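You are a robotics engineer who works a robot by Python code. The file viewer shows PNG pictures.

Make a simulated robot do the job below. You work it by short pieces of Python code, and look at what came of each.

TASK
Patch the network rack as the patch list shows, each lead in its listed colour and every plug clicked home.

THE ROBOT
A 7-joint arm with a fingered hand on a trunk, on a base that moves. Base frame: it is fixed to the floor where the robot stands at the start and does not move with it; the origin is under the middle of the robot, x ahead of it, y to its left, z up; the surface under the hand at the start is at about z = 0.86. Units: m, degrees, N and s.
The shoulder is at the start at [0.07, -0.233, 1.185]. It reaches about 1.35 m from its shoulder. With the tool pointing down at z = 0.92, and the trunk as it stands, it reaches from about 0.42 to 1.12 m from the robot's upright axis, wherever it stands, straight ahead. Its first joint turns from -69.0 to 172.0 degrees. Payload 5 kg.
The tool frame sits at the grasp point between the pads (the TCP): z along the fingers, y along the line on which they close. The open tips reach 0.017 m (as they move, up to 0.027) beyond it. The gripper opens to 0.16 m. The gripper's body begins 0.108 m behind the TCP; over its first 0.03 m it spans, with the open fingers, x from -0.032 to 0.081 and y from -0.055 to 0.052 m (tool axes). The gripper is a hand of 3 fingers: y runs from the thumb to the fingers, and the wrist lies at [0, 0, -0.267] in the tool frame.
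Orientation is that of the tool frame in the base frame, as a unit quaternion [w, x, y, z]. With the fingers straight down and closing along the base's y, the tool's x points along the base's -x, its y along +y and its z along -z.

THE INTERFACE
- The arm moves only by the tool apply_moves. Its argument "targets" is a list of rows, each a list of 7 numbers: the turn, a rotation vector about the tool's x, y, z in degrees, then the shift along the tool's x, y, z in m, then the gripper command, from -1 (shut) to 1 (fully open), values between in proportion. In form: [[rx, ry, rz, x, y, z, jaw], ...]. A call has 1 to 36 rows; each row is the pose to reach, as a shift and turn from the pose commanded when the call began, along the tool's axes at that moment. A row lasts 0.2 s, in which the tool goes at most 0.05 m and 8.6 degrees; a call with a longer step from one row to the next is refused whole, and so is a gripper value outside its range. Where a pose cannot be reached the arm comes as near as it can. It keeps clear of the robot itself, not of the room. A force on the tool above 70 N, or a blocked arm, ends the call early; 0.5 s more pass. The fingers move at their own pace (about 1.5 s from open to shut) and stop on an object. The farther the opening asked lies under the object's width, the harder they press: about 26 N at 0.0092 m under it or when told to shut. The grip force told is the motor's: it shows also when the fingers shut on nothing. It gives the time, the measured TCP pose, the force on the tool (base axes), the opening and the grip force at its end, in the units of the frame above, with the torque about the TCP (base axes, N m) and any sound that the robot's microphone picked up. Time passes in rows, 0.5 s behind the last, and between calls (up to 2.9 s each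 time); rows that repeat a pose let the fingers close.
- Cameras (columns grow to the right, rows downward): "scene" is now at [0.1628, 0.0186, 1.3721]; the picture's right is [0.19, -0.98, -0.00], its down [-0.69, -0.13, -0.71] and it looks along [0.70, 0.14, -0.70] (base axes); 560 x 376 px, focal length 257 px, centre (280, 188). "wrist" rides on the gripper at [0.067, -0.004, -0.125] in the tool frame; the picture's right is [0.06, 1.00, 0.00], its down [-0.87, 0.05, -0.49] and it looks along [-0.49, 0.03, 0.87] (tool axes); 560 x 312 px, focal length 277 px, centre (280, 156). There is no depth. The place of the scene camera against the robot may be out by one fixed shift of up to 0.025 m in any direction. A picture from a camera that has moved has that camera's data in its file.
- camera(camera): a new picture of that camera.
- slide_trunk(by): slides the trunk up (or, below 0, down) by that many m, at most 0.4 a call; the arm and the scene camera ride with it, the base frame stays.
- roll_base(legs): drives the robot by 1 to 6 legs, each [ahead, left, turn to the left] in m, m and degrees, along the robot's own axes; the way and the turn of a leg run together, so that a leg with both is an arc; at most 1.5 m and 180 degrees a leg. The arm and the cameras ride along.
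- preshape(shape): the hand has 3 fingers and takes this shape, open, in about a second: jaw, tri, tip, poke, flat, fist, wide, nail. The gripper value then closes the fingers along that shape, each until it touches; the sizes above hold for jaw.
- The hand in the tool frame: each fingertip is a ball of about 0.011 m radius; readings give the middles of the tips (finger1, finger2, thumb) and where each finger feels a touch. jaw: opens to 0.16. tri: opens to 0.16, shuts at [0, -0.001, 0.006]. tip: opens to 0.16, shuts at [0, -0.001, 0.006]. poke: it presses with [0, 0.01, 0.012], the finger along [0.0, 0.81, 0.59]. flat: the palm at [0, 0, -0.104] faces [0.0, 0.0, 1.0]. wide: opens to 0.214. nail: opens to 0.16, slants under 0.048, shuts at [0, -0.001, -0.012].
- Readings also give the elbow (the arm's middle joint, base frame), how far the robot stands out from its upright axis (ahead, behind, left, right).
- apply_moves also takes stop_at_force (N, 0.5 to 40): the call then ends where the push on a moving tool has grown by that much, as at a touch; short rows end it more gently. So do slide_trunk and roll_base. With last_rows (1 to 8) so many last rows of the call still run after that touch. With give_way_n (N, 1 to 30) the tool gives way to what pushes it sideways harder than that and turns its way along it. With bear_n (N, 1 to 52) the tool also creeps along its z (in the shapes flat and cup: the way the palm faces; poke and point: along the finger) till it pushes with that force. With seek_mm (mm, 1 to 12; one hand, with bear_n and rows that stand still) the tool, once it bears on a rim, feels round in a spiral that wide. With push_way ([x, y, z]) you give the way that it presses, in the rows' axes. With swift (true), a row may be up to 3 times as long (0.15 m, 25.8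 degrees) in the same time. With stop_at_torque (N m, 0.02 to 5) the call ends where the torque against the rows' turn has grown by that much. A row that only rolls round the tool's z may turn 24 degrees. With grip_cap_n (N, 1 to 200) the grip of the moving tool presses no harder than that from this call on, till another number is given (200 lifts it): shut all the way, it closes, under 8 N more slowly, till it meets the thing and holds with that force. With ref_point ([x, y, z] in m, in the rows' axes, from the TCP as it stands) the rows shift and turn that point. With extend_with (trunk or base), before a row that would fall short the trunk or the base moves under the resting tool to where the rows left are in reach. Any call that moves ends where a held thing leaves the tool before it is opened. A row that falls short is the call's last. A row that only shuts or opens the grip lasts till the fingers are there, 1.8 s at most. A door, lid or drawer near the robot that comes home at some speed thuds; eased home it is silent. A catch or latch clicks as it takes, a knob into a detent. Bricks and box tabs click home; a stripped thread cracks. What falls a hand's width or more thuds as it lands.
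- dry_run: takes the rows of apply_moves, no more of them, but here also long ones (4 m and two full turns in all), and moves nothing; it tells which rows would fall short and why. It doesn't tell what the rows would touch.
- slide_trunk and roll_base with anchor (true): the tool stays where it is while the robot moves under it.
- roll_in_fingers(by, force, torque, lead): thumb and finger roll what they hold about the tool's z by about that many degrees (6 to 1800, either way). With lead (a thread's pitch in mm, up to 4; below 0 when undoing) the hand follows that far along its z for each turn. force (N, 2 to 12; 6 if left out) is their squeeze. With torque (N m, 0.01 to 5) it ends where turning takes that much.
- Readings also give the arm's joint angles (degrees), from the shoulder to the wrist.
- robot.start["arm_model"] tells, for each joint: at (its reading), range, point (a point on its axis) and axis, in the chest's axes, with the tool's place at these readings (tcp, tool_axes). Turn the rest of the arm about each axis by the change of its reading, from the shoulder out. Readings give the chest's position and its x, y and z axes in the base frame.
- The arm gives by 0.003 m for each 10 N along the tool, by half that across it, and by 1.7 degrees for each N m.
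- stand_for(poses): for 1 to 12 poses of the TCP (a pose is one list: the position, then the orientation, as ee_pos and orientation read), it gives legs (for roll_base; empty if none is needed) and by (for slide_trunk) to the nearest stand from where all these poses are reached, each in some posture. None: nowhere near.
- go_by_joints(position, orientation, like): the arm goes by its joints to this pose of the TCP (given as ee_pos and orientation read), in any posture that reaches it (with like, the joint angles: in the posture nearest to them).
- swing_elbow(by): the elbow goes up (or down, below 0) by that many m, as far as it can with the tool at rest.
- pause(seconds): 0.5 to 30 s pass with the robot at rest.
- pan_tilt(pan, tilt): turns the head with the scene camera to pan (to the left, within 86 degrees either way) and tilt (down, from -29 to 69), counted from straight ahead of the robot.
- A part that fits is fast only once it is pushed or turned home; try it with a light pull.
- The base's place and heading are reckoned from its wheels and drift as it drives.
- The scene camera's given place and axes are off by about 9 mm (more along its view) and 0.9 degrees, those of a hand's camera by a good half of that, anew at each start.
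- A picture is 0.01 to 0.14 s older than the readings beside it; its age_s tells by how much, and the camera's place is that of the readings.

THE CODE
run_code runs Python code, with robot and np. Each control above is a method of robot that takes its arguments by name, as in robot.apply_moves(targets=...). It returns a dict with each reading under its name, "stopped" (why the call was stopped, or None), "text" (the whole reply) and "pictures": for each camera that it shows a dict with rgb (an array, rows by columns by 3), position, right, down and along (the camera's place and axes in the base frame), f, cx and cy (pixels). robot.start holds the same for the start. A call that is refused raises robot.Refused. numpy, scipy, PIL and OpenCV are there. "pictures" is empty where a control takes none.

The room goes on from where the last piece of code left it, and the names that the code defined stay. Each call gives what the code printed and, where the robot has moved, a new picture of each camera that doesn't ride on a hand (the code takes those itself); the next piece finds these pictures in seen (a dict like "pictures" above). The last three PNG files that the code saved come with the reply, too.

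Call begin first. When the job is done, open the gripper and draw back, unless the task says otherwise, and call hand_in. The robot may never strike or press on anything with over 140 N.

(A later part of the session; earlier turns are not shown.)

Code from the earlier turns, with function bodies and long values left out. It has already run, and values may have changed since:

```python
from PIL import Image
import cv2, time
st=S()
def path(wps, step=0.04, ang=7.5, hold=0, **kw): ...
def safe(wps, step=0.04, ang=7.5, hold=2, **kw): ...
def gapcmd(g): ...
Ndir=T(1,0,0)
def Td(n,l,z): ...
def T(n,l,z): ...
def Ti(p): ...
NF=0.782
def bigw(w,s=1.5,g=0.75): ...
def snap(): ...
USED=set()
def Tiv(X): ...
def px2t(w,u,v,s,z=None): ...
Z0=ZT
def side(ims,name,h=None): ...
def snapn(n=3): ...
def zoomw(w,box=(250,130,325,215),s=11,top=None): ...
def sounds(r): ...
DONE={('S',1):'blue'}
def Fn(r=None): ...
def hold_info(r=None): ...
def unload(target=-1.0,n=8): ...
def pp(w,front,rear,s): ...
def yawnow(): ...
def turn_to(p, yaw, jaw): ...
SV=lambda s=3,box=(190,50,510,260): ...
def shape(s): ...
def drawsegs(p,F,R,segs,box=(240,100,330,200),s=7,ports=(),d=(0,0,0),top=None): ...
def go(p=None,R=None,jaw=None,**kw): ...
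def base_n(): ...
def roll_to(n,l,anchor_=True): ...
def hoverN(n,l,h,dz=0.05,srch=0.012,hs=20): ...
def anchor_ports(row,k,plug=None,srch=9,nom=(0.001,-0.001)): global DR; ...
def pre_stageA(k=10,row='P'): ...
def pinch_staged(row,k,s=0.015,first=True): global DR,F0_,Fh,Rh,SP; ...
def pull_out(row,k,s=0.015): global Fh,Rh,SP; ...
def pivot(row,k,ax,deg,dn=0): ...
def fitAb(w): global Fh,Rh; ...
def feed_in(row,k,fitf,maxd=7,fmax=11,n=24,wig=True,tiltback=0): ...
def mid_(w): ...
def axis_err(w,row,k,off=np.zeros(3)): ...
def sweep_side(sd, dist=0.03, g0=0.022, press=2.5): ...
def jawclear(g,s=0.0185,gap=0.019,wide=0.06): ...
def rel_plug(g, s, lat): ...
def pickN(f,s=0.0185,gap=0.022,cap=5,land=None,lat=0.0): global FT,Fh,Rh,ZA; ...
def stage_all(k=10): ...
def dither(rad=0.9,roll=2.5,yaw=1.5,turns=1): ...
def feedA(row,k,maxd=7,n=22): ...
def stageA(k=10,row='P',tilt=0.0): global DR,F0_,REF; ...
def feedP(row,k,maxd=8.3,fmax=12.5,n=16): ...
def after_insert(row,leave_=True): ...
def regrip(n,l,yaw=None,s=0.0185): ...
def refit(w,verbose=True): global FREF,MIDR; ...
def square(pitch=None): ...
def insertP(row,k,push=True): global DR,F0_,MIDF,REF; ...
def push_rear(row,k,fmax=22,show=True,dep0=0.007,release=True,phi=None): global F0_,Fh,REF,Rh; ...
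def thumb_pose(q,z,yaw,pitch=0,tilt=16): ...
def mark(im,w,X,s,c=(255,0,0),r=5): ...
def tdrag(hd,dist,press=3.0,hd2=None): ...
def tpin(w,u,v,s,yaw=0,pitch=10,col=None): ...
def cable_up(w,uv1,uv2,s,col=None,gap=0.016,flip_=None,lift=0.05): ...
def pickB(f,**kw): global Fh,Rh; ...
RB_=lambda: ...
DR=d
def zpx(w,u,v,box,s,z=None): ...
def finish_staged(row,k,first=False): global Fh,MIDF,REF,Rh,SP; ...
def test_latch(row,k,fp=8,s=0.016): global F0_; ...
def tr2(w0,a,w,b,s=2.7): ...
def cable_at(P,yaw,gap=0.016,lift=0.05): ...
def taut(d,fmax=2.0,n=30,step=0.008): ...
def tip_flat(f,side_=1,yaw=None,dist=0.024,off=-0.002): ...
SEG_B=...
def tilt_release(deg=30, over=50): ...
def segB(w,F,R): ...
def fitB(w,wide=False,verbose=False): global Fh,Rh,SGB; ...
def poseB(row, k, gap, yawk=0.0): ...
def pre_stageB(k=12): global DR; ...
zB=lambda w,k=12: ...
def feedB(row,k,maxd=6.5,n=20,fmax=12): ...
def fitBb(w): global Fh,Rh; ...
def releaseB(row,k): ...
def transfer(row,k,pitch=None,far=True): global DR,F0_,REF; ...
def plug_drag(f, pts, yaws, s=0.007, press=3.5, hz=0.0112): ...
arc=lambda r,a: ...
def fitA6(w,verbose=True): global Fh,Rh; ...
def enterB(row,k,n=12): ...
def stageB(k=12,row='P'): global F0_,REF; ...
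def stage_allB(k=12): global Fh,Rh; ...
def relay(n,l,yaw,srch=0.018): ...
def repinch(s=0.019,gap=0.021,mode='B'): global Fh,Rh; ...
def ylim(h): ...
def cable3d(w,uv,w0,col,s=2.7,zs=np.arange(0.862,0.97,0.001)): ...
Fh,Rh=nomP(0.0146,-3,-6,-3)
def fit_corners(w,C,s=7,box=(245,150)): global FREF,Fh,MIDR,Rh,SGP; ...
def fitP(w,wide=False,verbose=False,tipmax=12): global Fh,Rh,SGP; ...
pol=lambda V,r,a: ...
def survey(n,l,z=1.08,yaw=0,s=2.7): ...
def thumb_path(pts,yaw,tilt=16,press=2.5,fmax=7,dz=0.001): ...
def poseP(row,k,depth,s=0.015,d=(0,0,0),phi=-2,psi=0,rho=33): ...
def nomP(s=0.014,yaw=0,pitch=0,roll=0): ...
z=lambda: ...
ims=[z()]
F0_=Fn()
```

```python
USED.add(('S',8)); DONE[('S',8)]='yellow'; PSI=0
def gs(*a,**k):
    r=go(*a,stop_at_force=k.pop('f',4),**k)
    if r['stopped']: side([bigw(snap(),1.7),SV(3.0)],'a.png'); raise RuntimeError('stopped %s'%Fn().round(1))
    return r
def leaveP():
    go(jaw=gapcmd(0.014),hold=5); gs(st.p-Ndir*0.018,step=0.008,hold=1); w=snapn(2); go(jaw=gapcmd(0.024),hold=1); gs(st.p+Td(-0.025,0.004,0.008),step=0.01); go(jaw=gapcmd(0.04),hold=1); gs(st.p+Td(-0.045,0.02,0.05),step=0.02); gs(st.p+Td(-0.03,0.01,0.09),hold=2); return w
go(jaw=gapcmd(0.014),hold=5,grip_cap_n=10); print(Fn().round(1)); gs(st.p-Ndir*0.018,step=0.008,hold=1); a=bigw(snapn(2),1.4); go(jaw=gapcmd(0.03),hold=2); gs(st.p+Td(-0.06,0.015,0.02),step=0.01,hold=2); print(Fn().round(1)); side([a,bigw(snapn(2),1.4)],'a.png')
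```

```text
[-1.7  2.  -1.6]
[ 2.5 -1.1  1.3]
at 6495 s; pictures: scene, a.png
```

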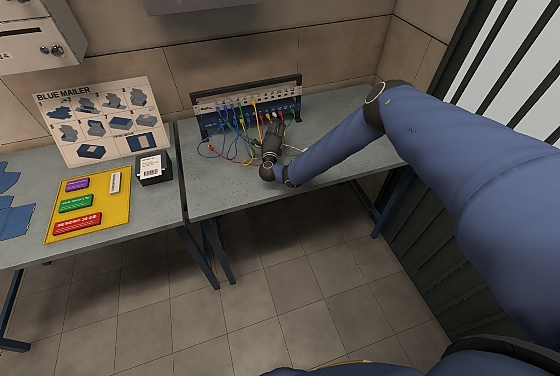

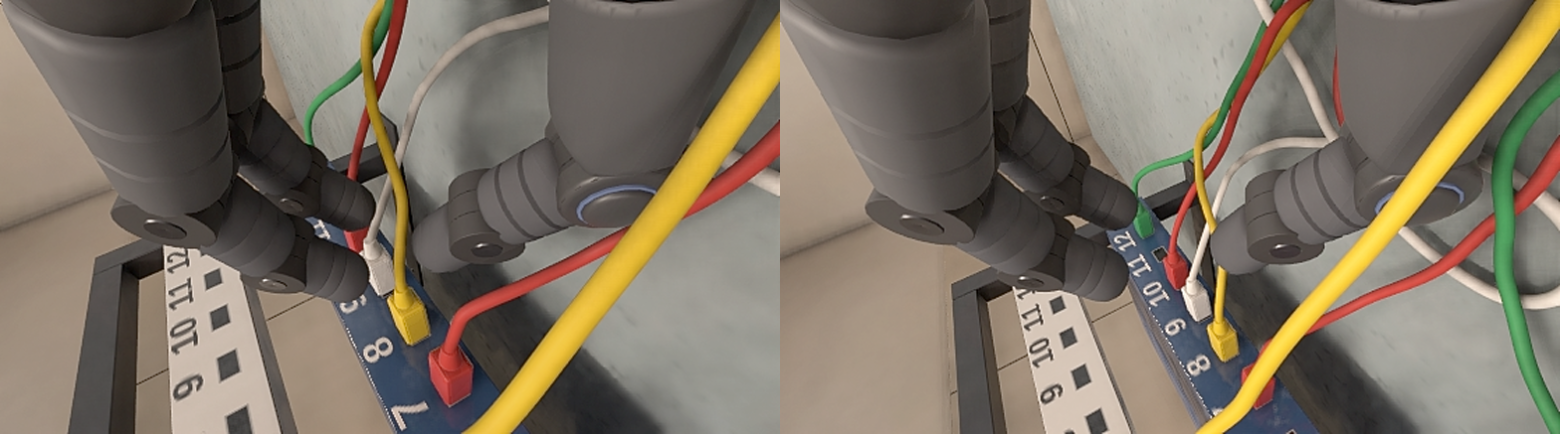

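```python
def SZ(box=(220,90,340,200),s=7):
    s_=np.mean([robot.camera(camera='scene')['pictures']['scene']['rgb'].astype('f4') for _ in range(2)],0); return cv2.resize((255*np.clip(s_[box[1]:box[3],box[0]:box[2]]/200,0,1)**0.8).astype('u1'),None,fx=s,fy=s,interpolation=cv2.INTER_CUBIC)
a=SZ(); gs(st.p+Td(0.01,0,0.03),step=0.01,hold=2); print(Fn().round(1),Ti(st.p)); side([a,SZ()],'b.png'); side([bigw(snapn(2),2.4)],'a.png')
```

```text
[-0.  -0.2 -0.1] [ 0.678  -0.0349  0.9775]
at 6498 s; pictures: scene, b.png, a.png
```

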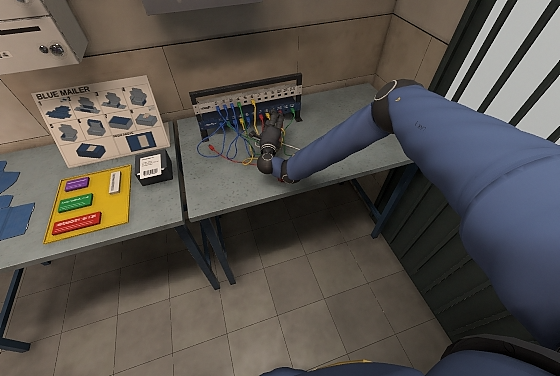

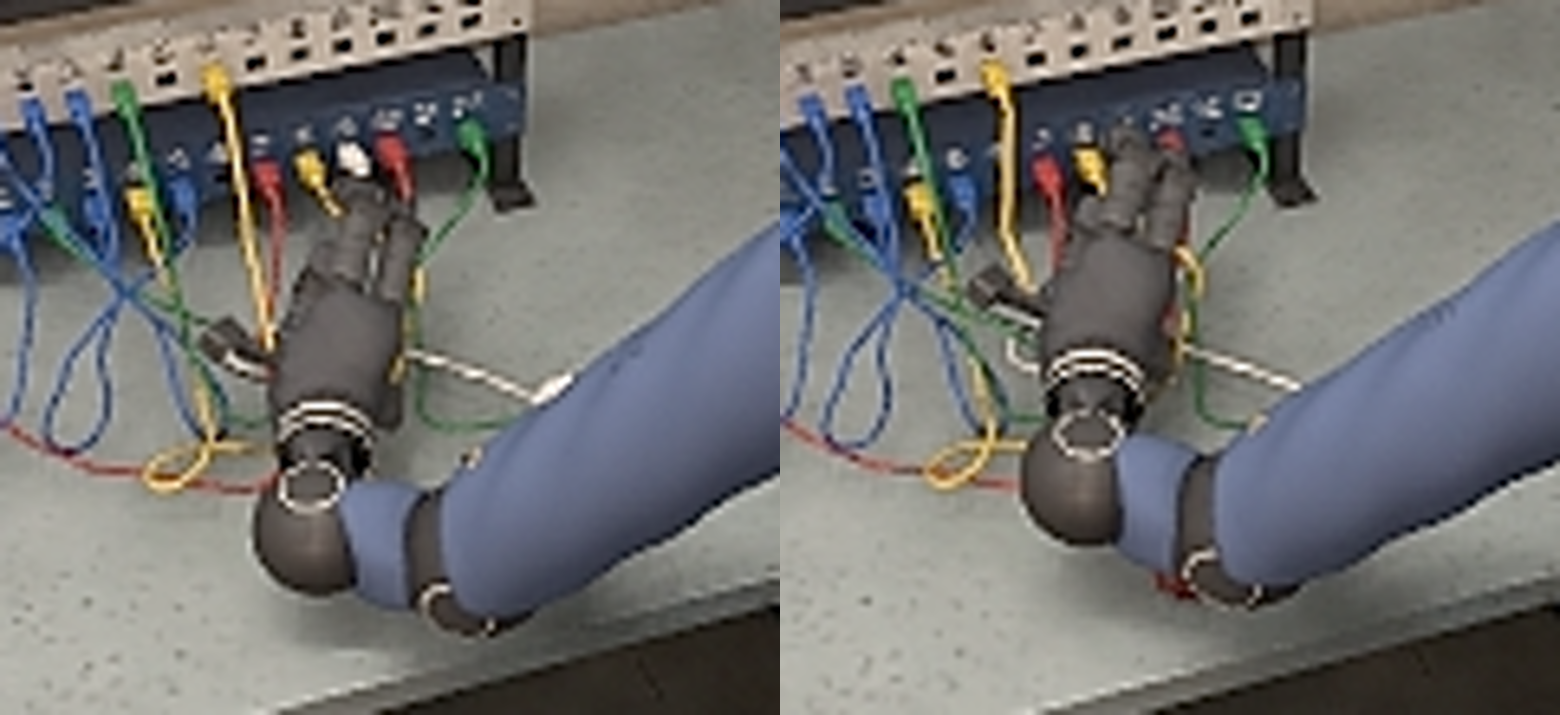

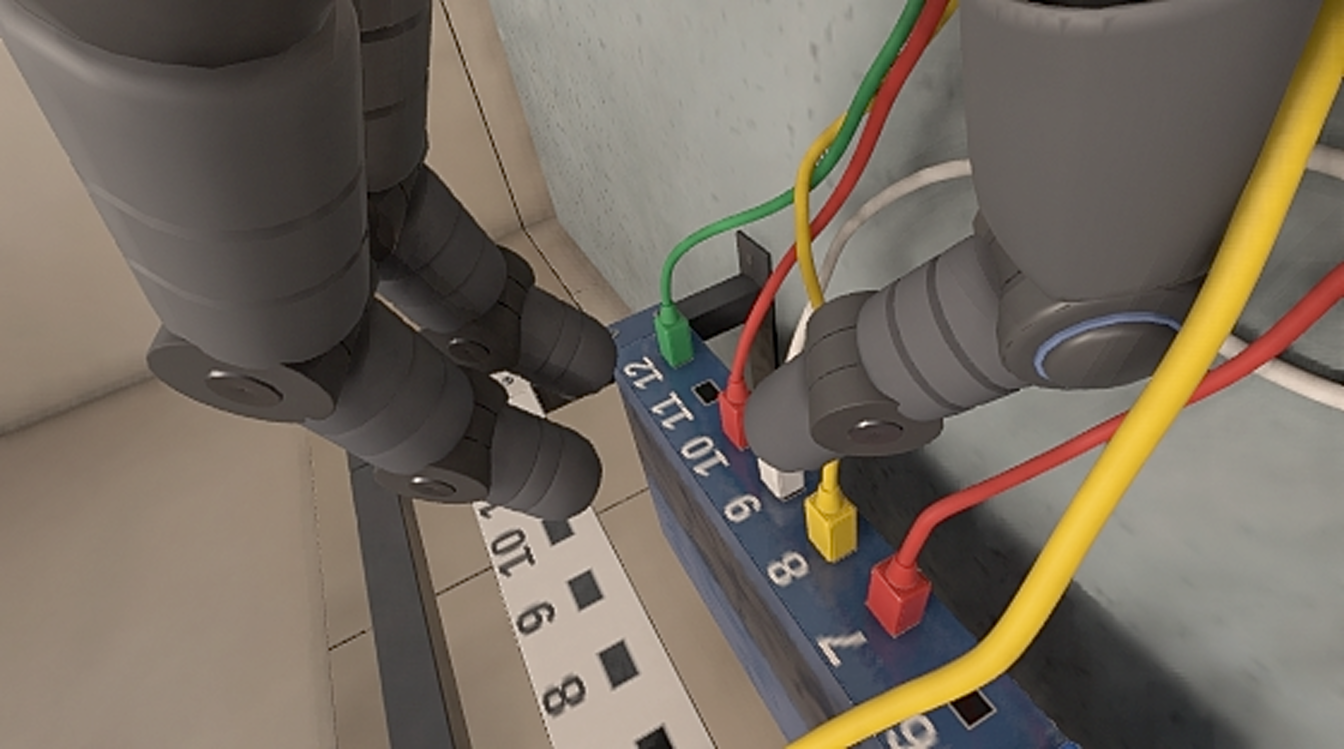

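```python
gs(st.p+Td(0,0,0.06),step=0.012,hold=1); print(Fn().round(1)); gs(st.p+Td(-0.05,0,0.07),step=0.015,hold=1); print(Fn().round(1)); after_insert('S',leave_=False); w=survey(0.50,-0.04,1.08,0)
```

```text
[ 0.1  0.4 -0.1]
[-0.1  0.5  0. ]
base [-0.118  0.267  0.   ] -1.67 None [ 0.525 -0.026  1.14 ] elbow [ 0.31 -0.36  1.65]
elbow [ 0.31 -0.38  1.61]
at 6526 s; pictures: scene, a.png
```

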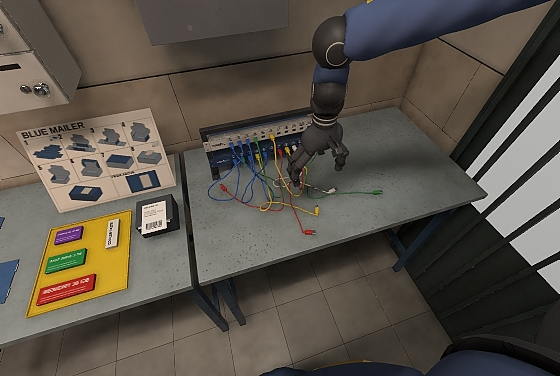

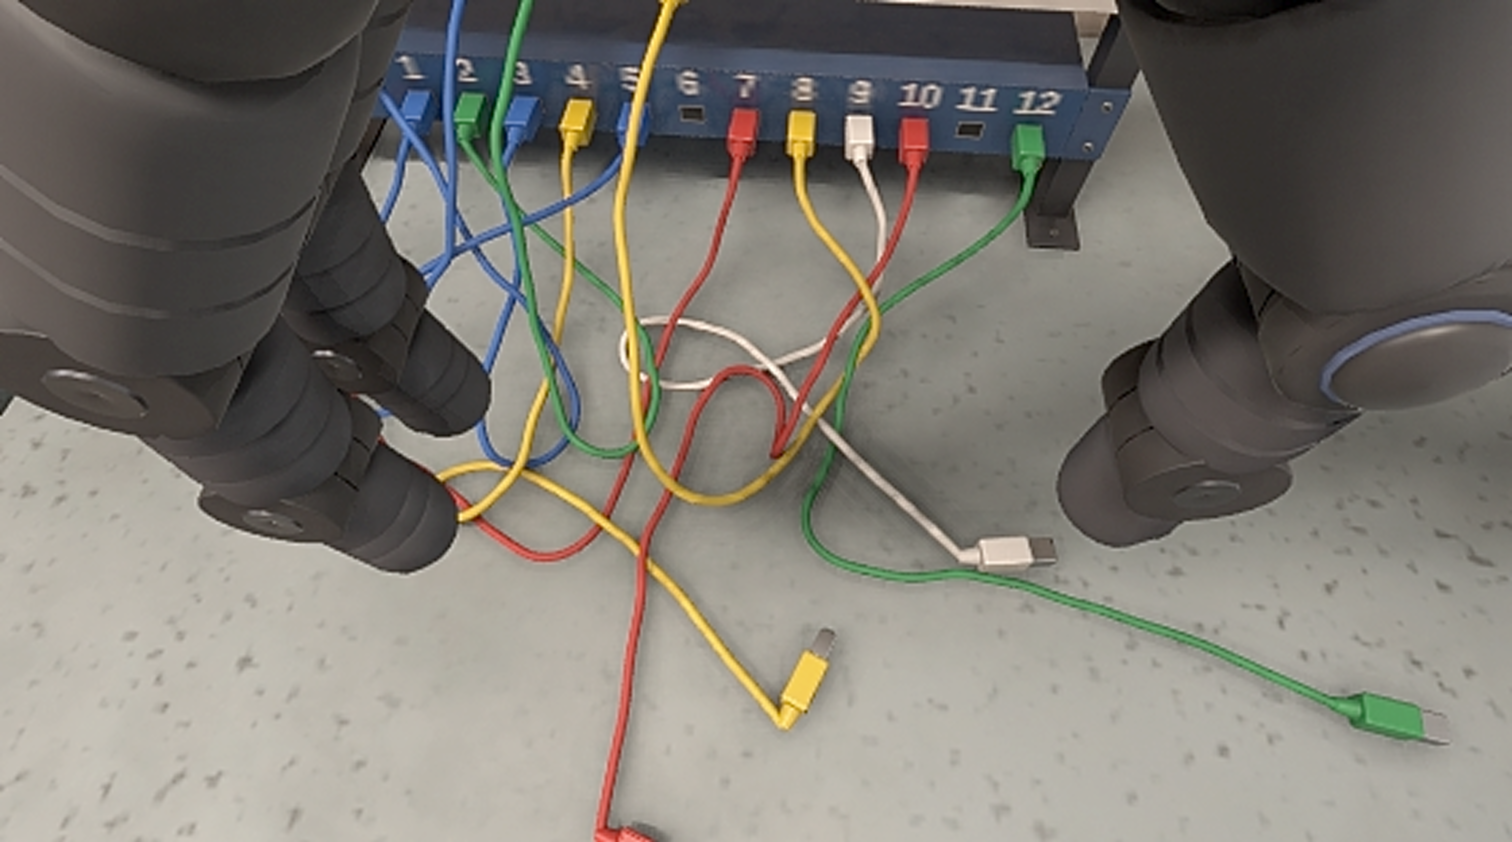

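```python
w=survey(0.43,-0.02,1.0,0)
```

```text
elbow [ 0.32 -0.38  1.55]
at 6531 s; pictures: scene, a.png
```

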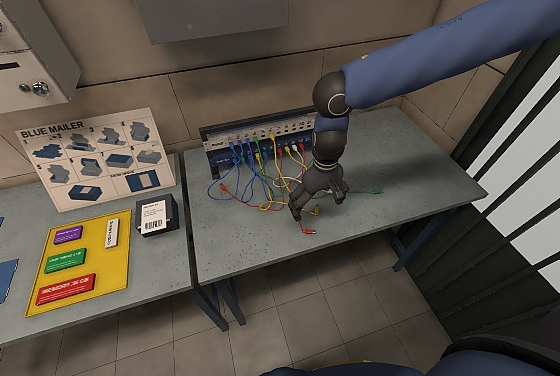

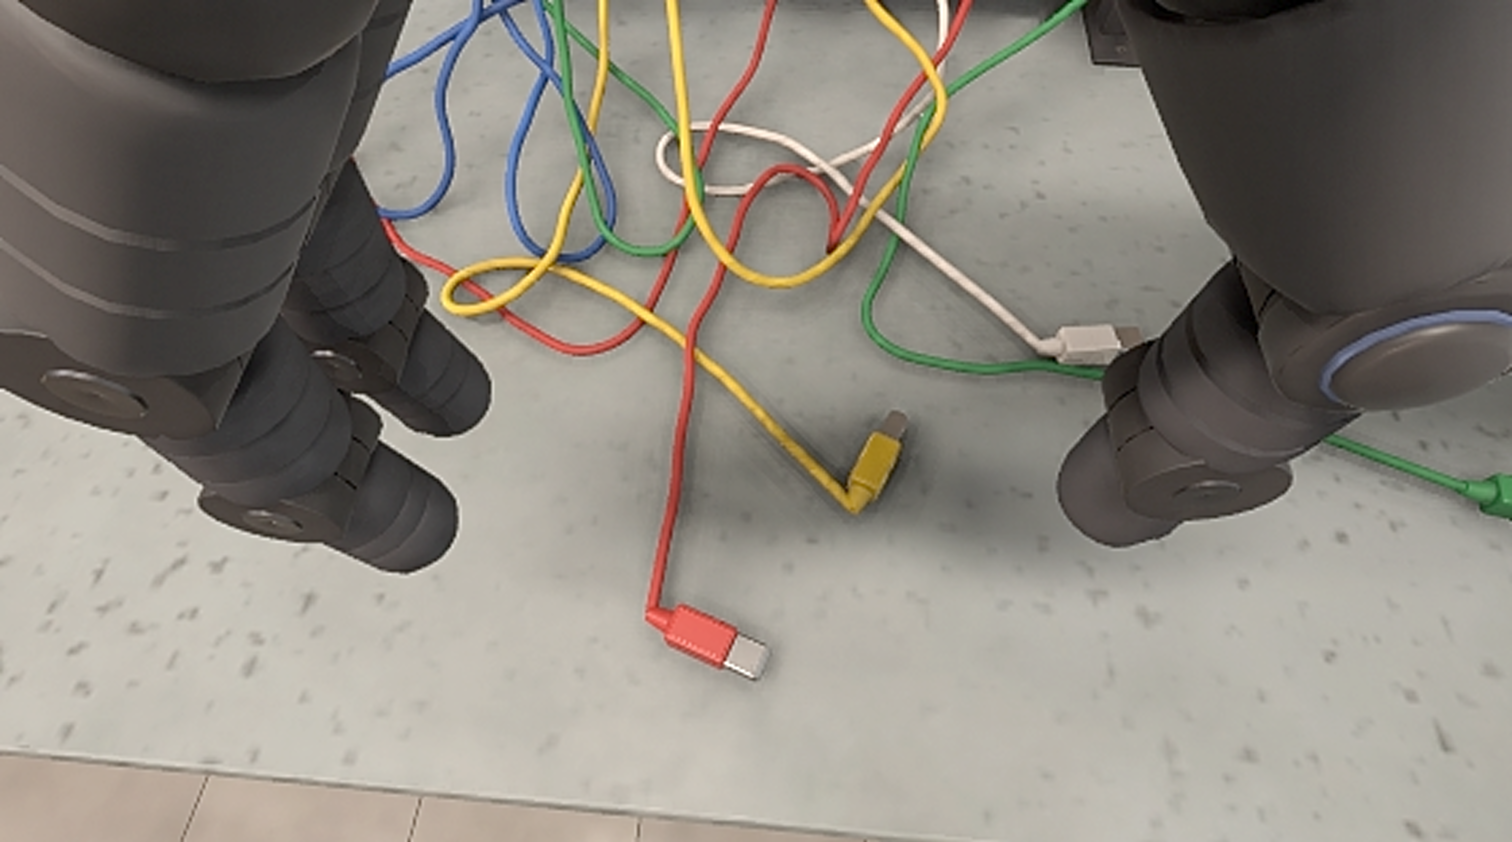

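```python
COL='red'; P1=px2t(w,662,560,2.7,Z0+0.004); P2=px2t(w,677,470,2.7,Z0+0.003); hd=np.degrees(np.arctan2(*(P2-P1)[[1,0]])); print(P1,P2,hd)
w=cable_at((P1*0.4+P2*0.6)[:2],hd,gap=0.02,lift=0.06)
```

```text
[0.4552 0.0202 0.864 ] [0.4931 0.019  0.863 ] -1.844973016341582
z 0.8588
gap 0.0202 F 0.0 [ 20.2  19.8 -21. ] [[15.0, 18.0, -2.0], [-15.0, 20.0, -2.0], [-1.0, -21.0, -2.0]]
gap 0.0001 F 3.9 [  6.3   7.2 -12.7] [None, None, [-0.0, -13.0, -1.0]]
gap 0.0001 F 4.1 [  6.3   7.2 -12. ] []
at 6548 s; pictures: scene, a.png
```

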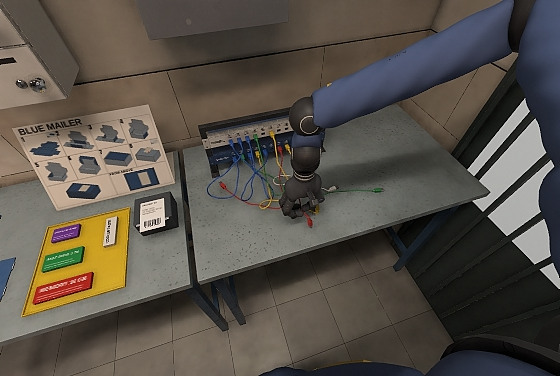

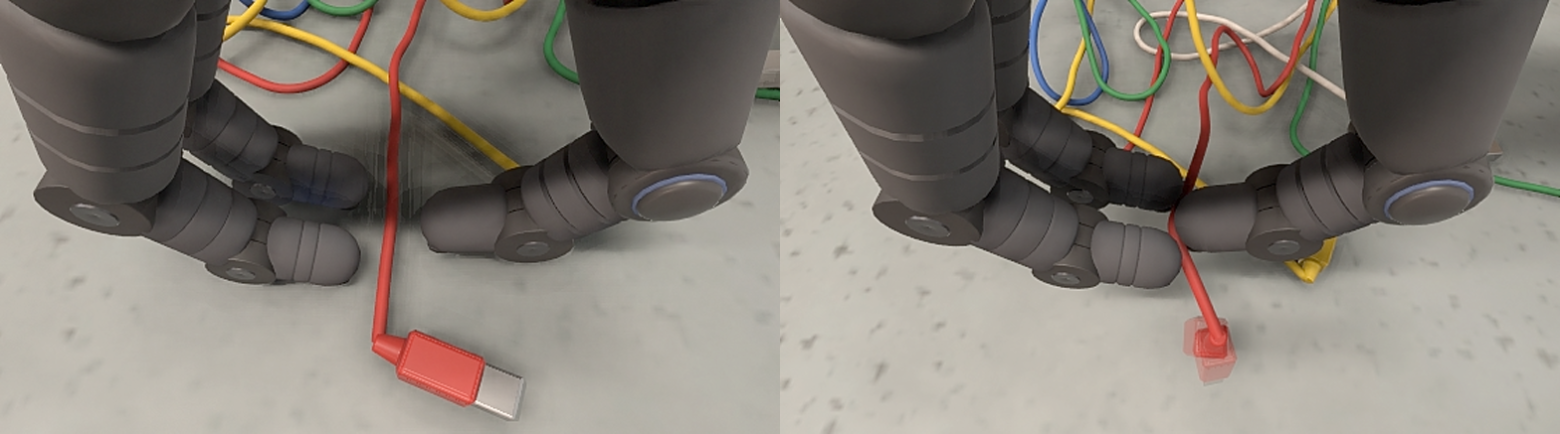

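```python
gs(st.p+[0,0,0.025],step=0.012,hold=1); safe(turn_to(T(0.465,-0.19,0.945),75,-1),step=0.015,hold=6,stop_at_force=3); w=snapn(2); a=bigw(w,1.4); print(Fn().round(1))
path([(T(0.465,-0.185,0.915),st.R,-1),(T(0.472,-0.145,0.882),st.R,-1),(T(0.475,-0.13,0.868),st.R,-1)],step=0.006,hold=2,stop_at_force=4); w=snap(); b=bigw(w,1.4); side([a,b],'a.png')
```

```text
[-0.  -0.  -0.4]
at 6570 s; pictures: scene, a.png
```

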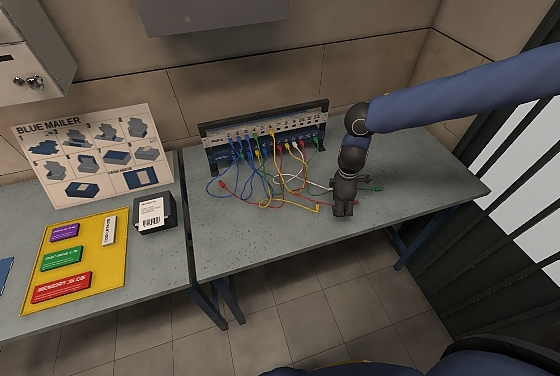

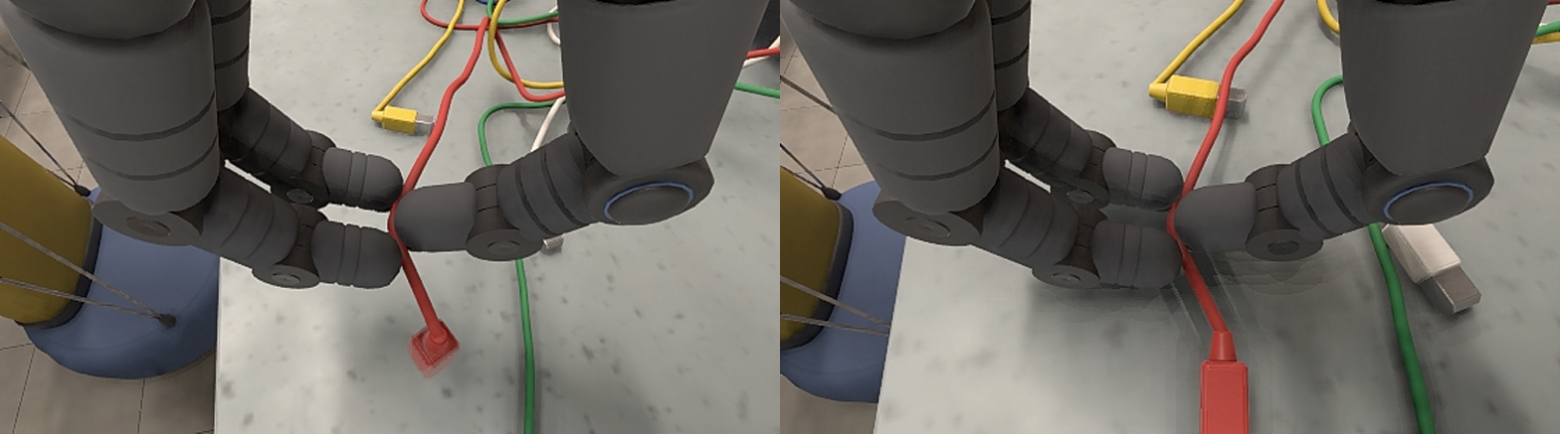

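```python
go(jaw=gapcmd(0.06),hold=5); gs(st.p+[0,0,0.03],hold=2); gs(st.p+[0,0,0.05],hold=0); w=survey(0.46,-0.04,1.02,0)
```

```text
elbow [ 0.29 -0.4   1.51]
at 6583 s; pictures: scene, a.png
```

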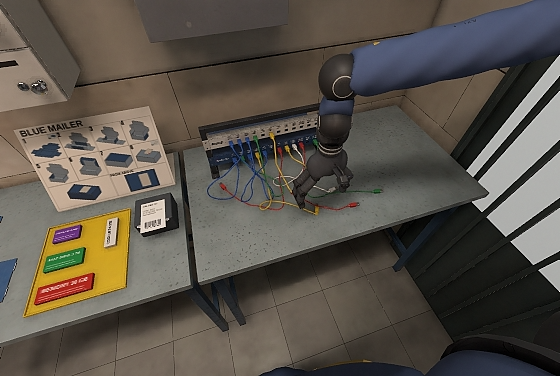

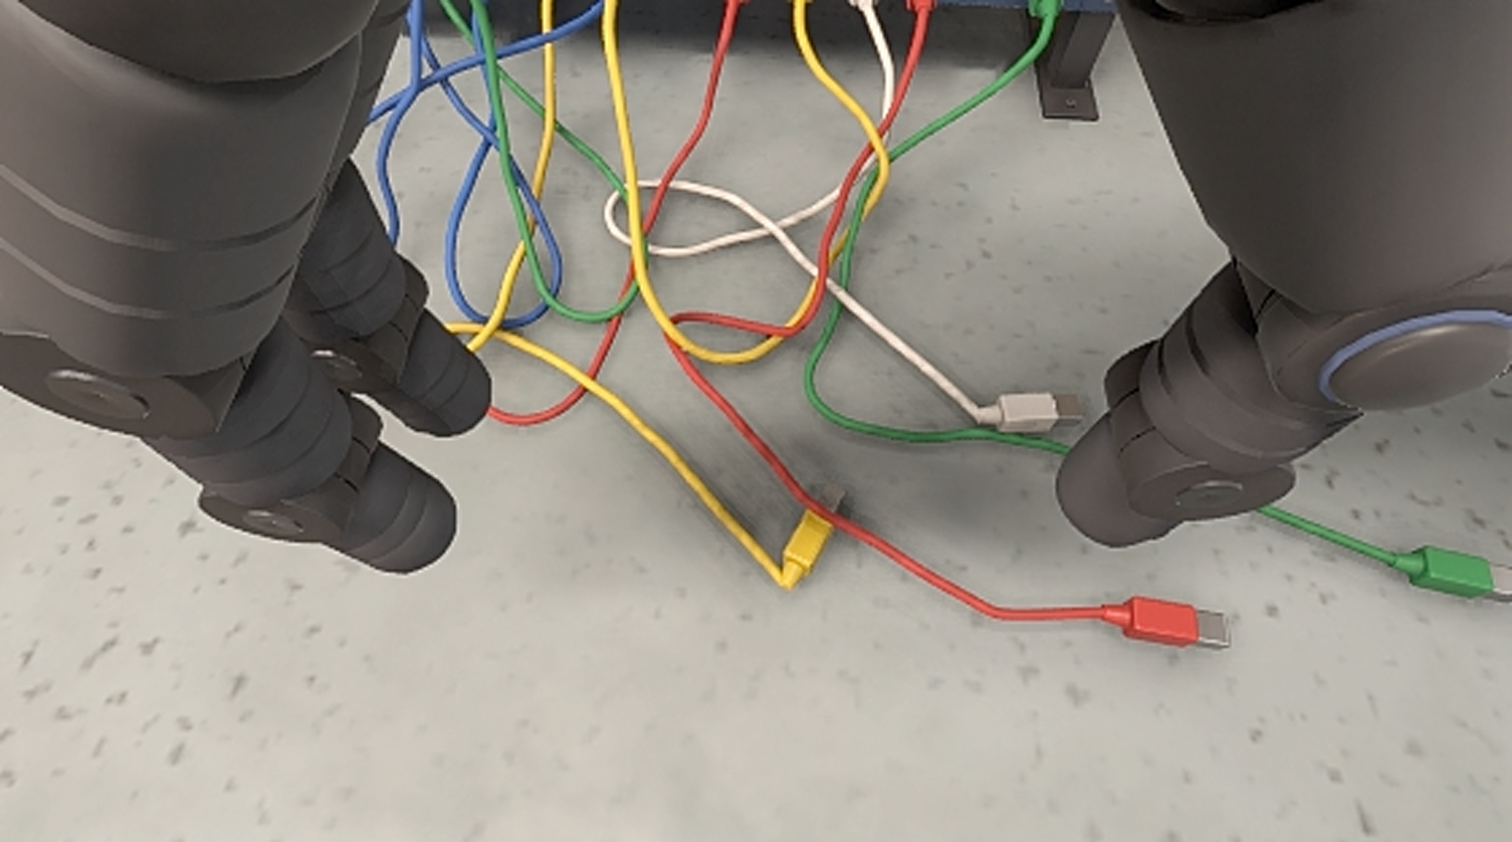

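```python
COL='yellow'; P1=px2t(w,745,540,2.7,Z0+0.004); P2=px2t(w,690,478,2.7,Z0+0.003); hd=np.degrees(np.arctan2(*(P2-P1)[[1,0]])); print(P1,P2,hd)
w=cable_at((P1*0.3+P2*0.7)[:2],hd,gap=0.018,lift=0.012); a=np.array(Image.open('a.png'))
safe(turn_to(T(0.46,0.05,0.872),70,-1),step=0.01,stop_at_force=4,hold=0); gs(T(0.46,0.12,0.869),step=0.01,hold=2); print(Fn().round(1)); side([a[:,:780],bigw(snap(),1.4)],'a.png')
```

```text
[ 0.4978 -0.032   0.864 ] [ 0.5244 -0.0072  0.863 ] 43.00163368147669
z 0.859
gap 0.0183 F 0.0 [ 20.3  18.7 -21.1] []
gap 0.0 F 4.1 [  7.    6.3 -12.7] []
gap 0.0 F 3.9 [  7.    6.3 -12.7] []
[-0.2 -0.1 -0.4]
at 6606 s; pictures: scene, a.png
```

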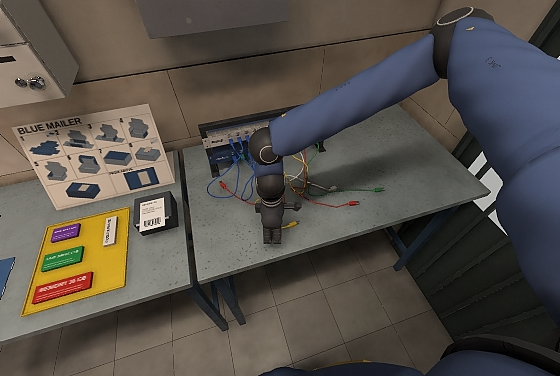

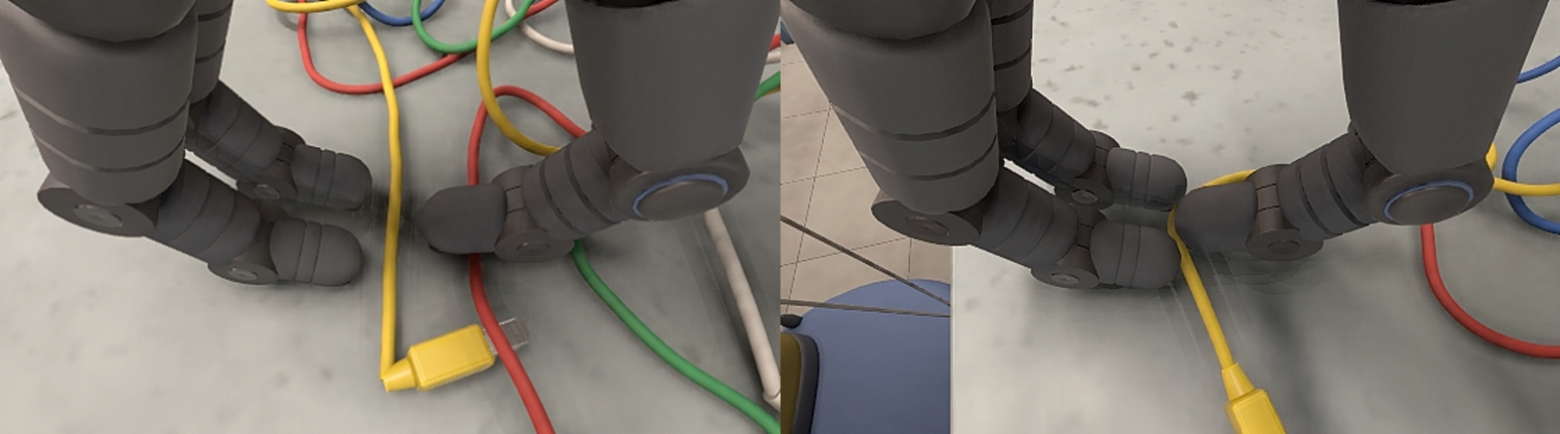

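```python
go(jaw=gapcmd(0.06),hold=5); gs(st.p+[0,0,0.03],hold=2); gs(st.p+[0,0,0.05],hold=0); w=survey(0.45,0.05,0.99,0)
```

```text
elbow [ 0.36 -0.35  1.47]
at 6617 s; pictures: scene, a.png
```

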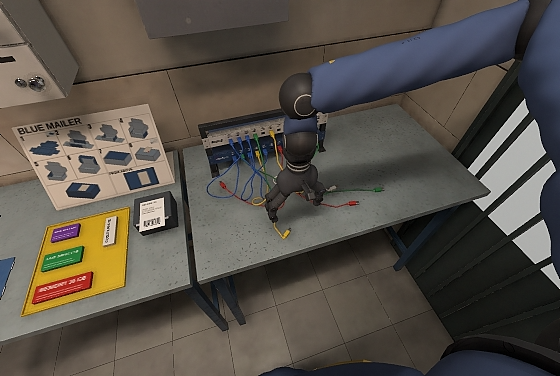

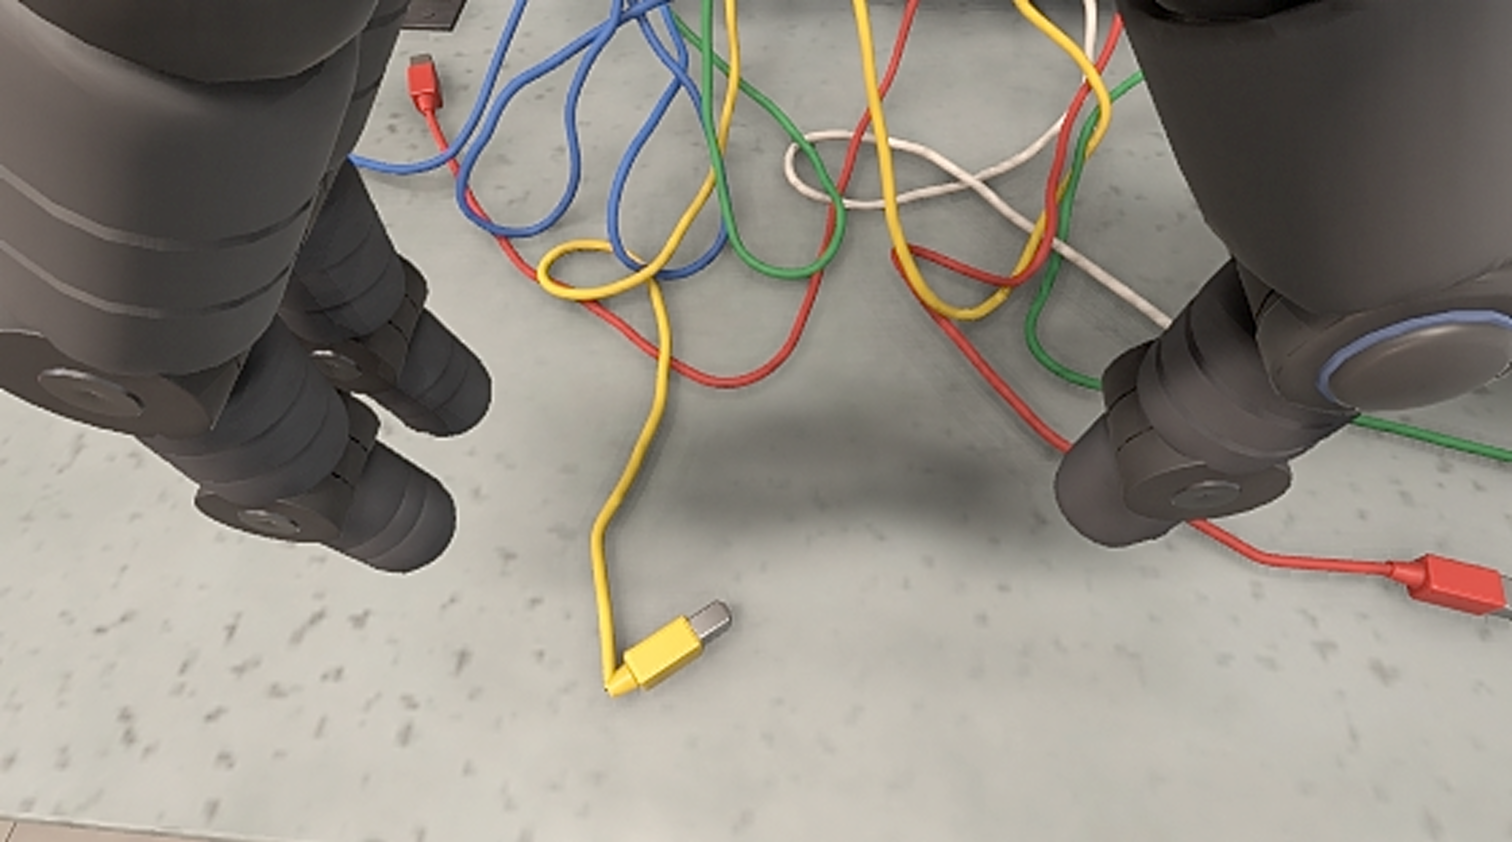

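```python
V=px2t(w,610,688,2.7)[:2]; g=pp(w,(692,632),(634,668),2.7); print(V,g)
pts=[pol(V,0.044,g[2]+33)]+[pol(V,0.039,a) for a in np.arange(g[2]+22,-112,-11)]
w=thumb_path(pts,100); shape('nail'); w=survey(0.42,0.08,0.98,100)
```

```text
[0.4257 0.0979] (np.float64(0.4451), np.float64(0.0731), np.float64(-54.5))
clear (0.2513434534208525, 'bar')
thumb down, 1.0 mm over the table [ 0.9 -0.7  3.8]
STOPPED: stopped in row 3: the force on the tool changed by as much as was asked; the commanded pose now lies on the row's line, as far along as the tool got
end [ 1.1 -0.7  0.9]
Traceback (most recent call last):
  File "code525", line 3, in <module>
    w=thumb_path(pts,100); shape('nail'); w=survey(0.42,0.08,0.98,100)
  File "code502", line 9, in thumb_path
    if r['stopped']: side([bigw(w,1.7),SV(3.0)],'a.png'); raise RuntimeError('sweep stopped')
                                                          ^^^^^^^^^^^^^^^^^^^^^^^^^^^^^^^^^^^
RuntimeError: sweep stopped
at 6633 s; pictures: scene, a.png
```

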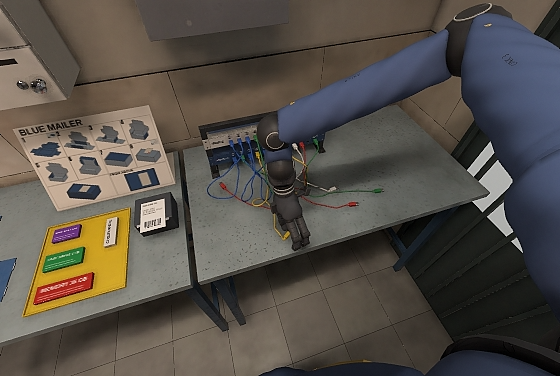

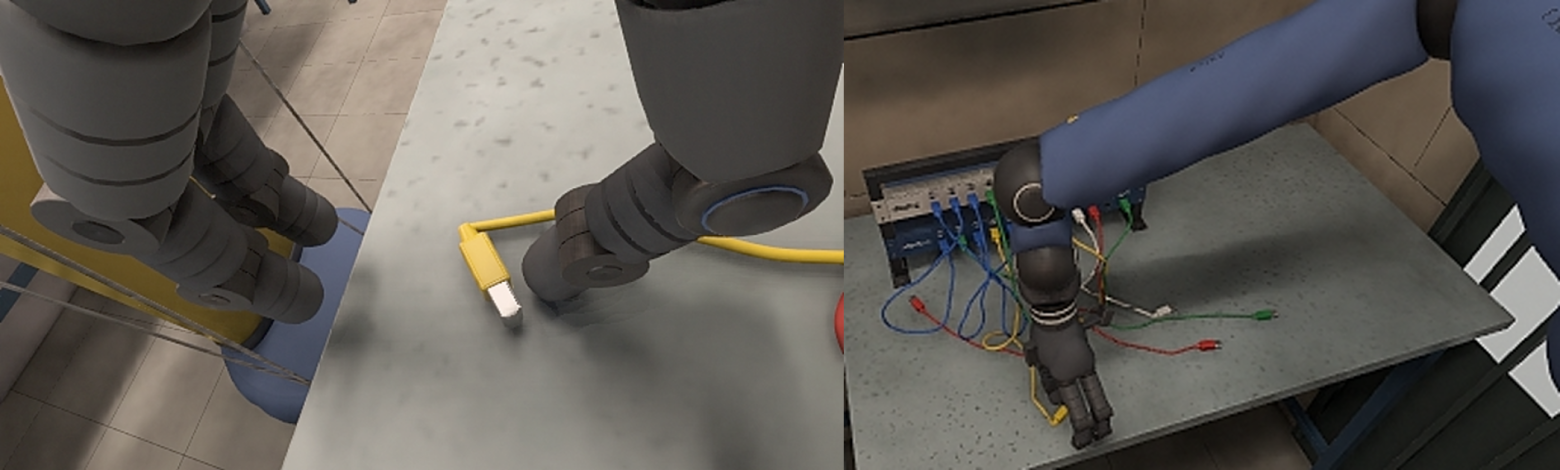

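```python
w=snap(); thw=Ti(w['tcp']+w['R'].apply(w['tips'][2])); print(thw); p0=st.p+[0,0,0.002]; go(p0,hold=1)
r=path([(p0+Td(q[0]-thw[0],q[1]-thw[1],0),st.R,st.jaw) for q in pts[3:]],step=0.006,hold=1,stop_at_force=7); a=bigw(snap(),1.4); gs(st.p+[0,0,0.06],hold=1); shape('nail'); w=survey(0.42,0.08,0.98,100)
```

```text
[0.4629 0.0786 0.8742]
elbow [ 0.39 -0.3   1.51]
at 6644 s; pictures: scene, a.png
```

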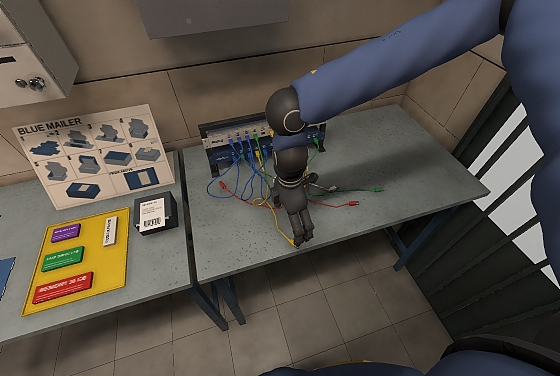

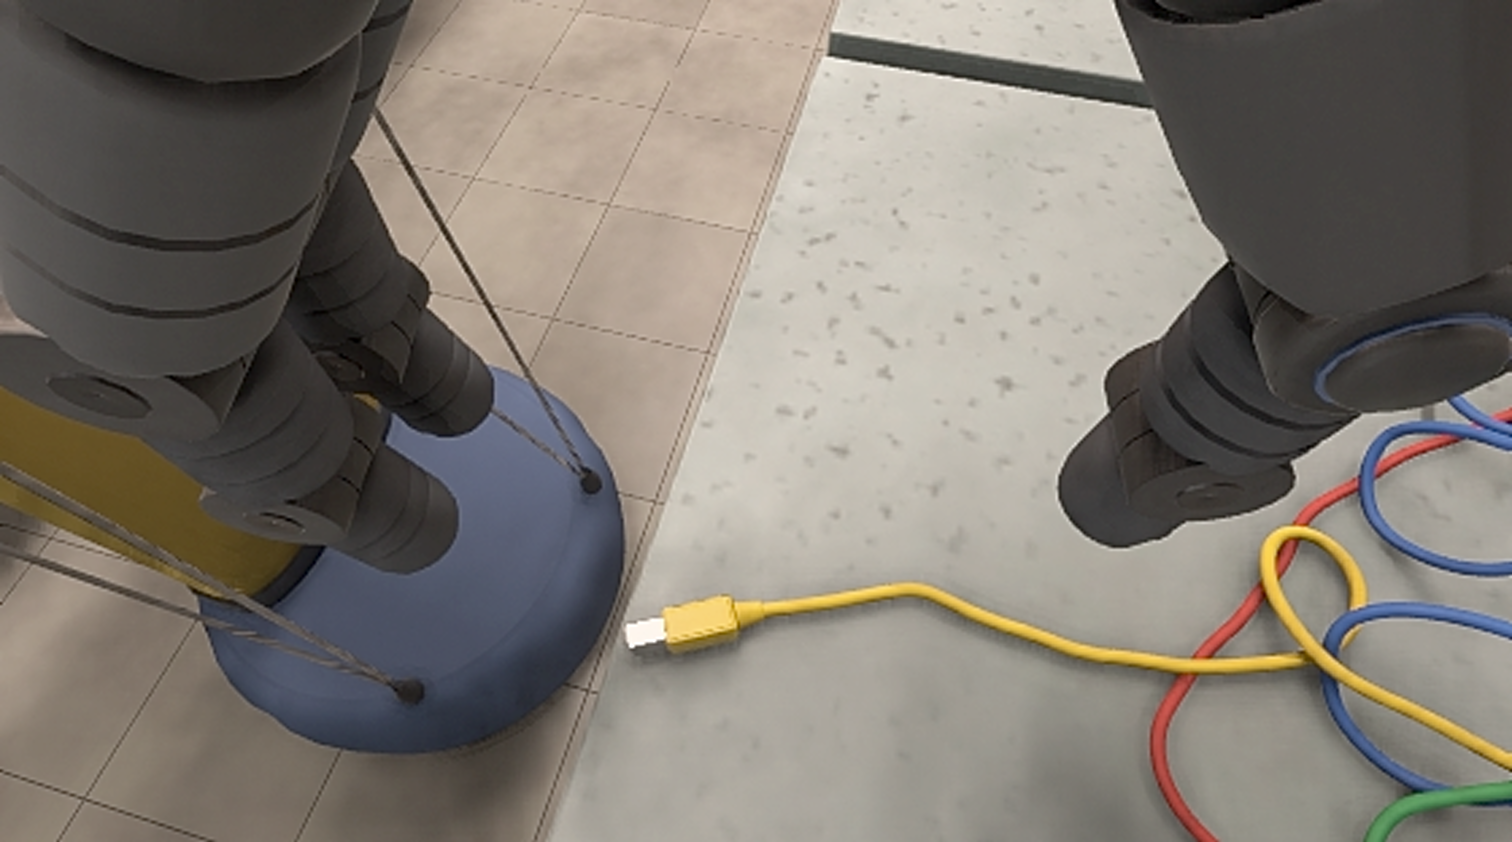

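```python
g=pp(w,(667,622),(733,612),2.7); print(g)
w,f=hoverN(*g); print(f,yawnow(),st.r['joint angles']); side([bigw(w,2.0)],'a.png')
```

```text
(np.float64(0.3874), np.float64(0.0715), np.float64(-158.1))
flat (0.3895, 0.0676, -154.9, 886.6, 0) side (0.3905, 0.0681, -154.9, 896.5, 90)
(0.3905, 0.0681, -154.9, 896.5, 90) -158.10000000000002 [93.5, 37.5, -125.4, 128.4, -61.7, -17.6, -118.0]
at 6648 s; pictures: scene, a.png
```

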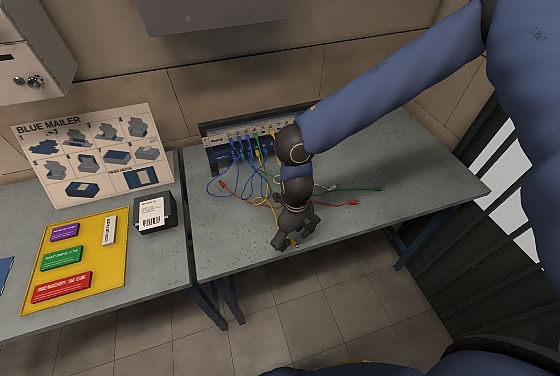

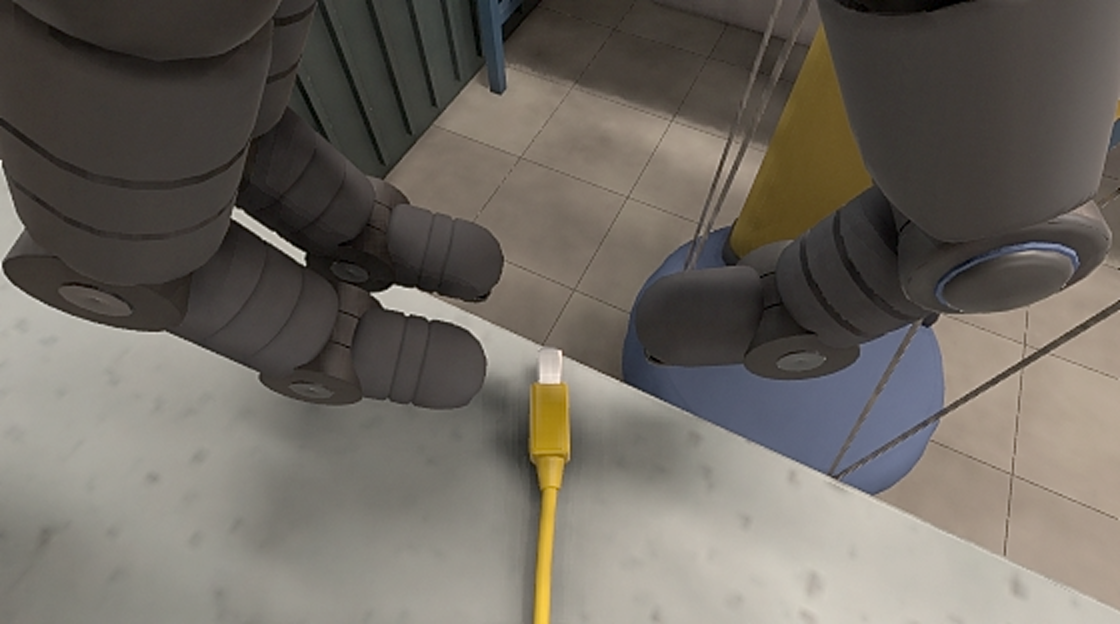

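```python
w=pickB((*f[:4],90),s=0.019); a=np.array(Image.open('a.png')); go(jaw=-1,hold=2,grip_cap_n=8)
gs(T(0.46,0.05,0.97),step=0.02); safe(turn_to(T(0.52,-0.02,1.03),0,-1),step=0.025,stop_at_force=4,hold=2); hold_info(); w=snapn(2); fitB(w,True,True); side([a[:,:840],drawsegs(w,Fh,Rh,SEG_B,box=(230,95,340,235),s=3,top=230)],'a.png'); side([SZ((200,110,400,260),6)],'b.png')
```

```text
corr [2.6 1.6 0. ] (0.3917, 0.0681, -154.0, 1028.8, 90)
down z 0.8581 [0.3 0.5 3.7] gap 0.0225 F 0.0 [ 21.   22.2 -23.7] [None, None, [0.0, -23.0, -2.0]]
gap 0.0052 F 4.3 [  8.5  14.7 -17.9] [[13.0, 3.0, -6.0], [-16.0, 6.0, -12.0], [1.0, -8.0, -13.0]]
gap 0.0052 F 5.0 [  8.5  14.7 -17.9] [[11.0, -0.0, -9.0], [-16.0, 6.0, -12.0], [1.0, -9.0, -12.0]]
side fit 13.50 [-20.8   0.5  -8.1] [-0.6  2.4 -1.7]
gap 0.0042 F 7.7 [  8.5  14.6 -17.5] [[11.0, 2.0, -9.0], [-15.0, 6.0, -13.0], [0.0, -8.0, -13.0]]
side fit 13.82 [-20.6  -0.1  -8.6] [-2.5  2.1 -2.1]
at 6676 s; pictures: scene, a.png, b.png
```

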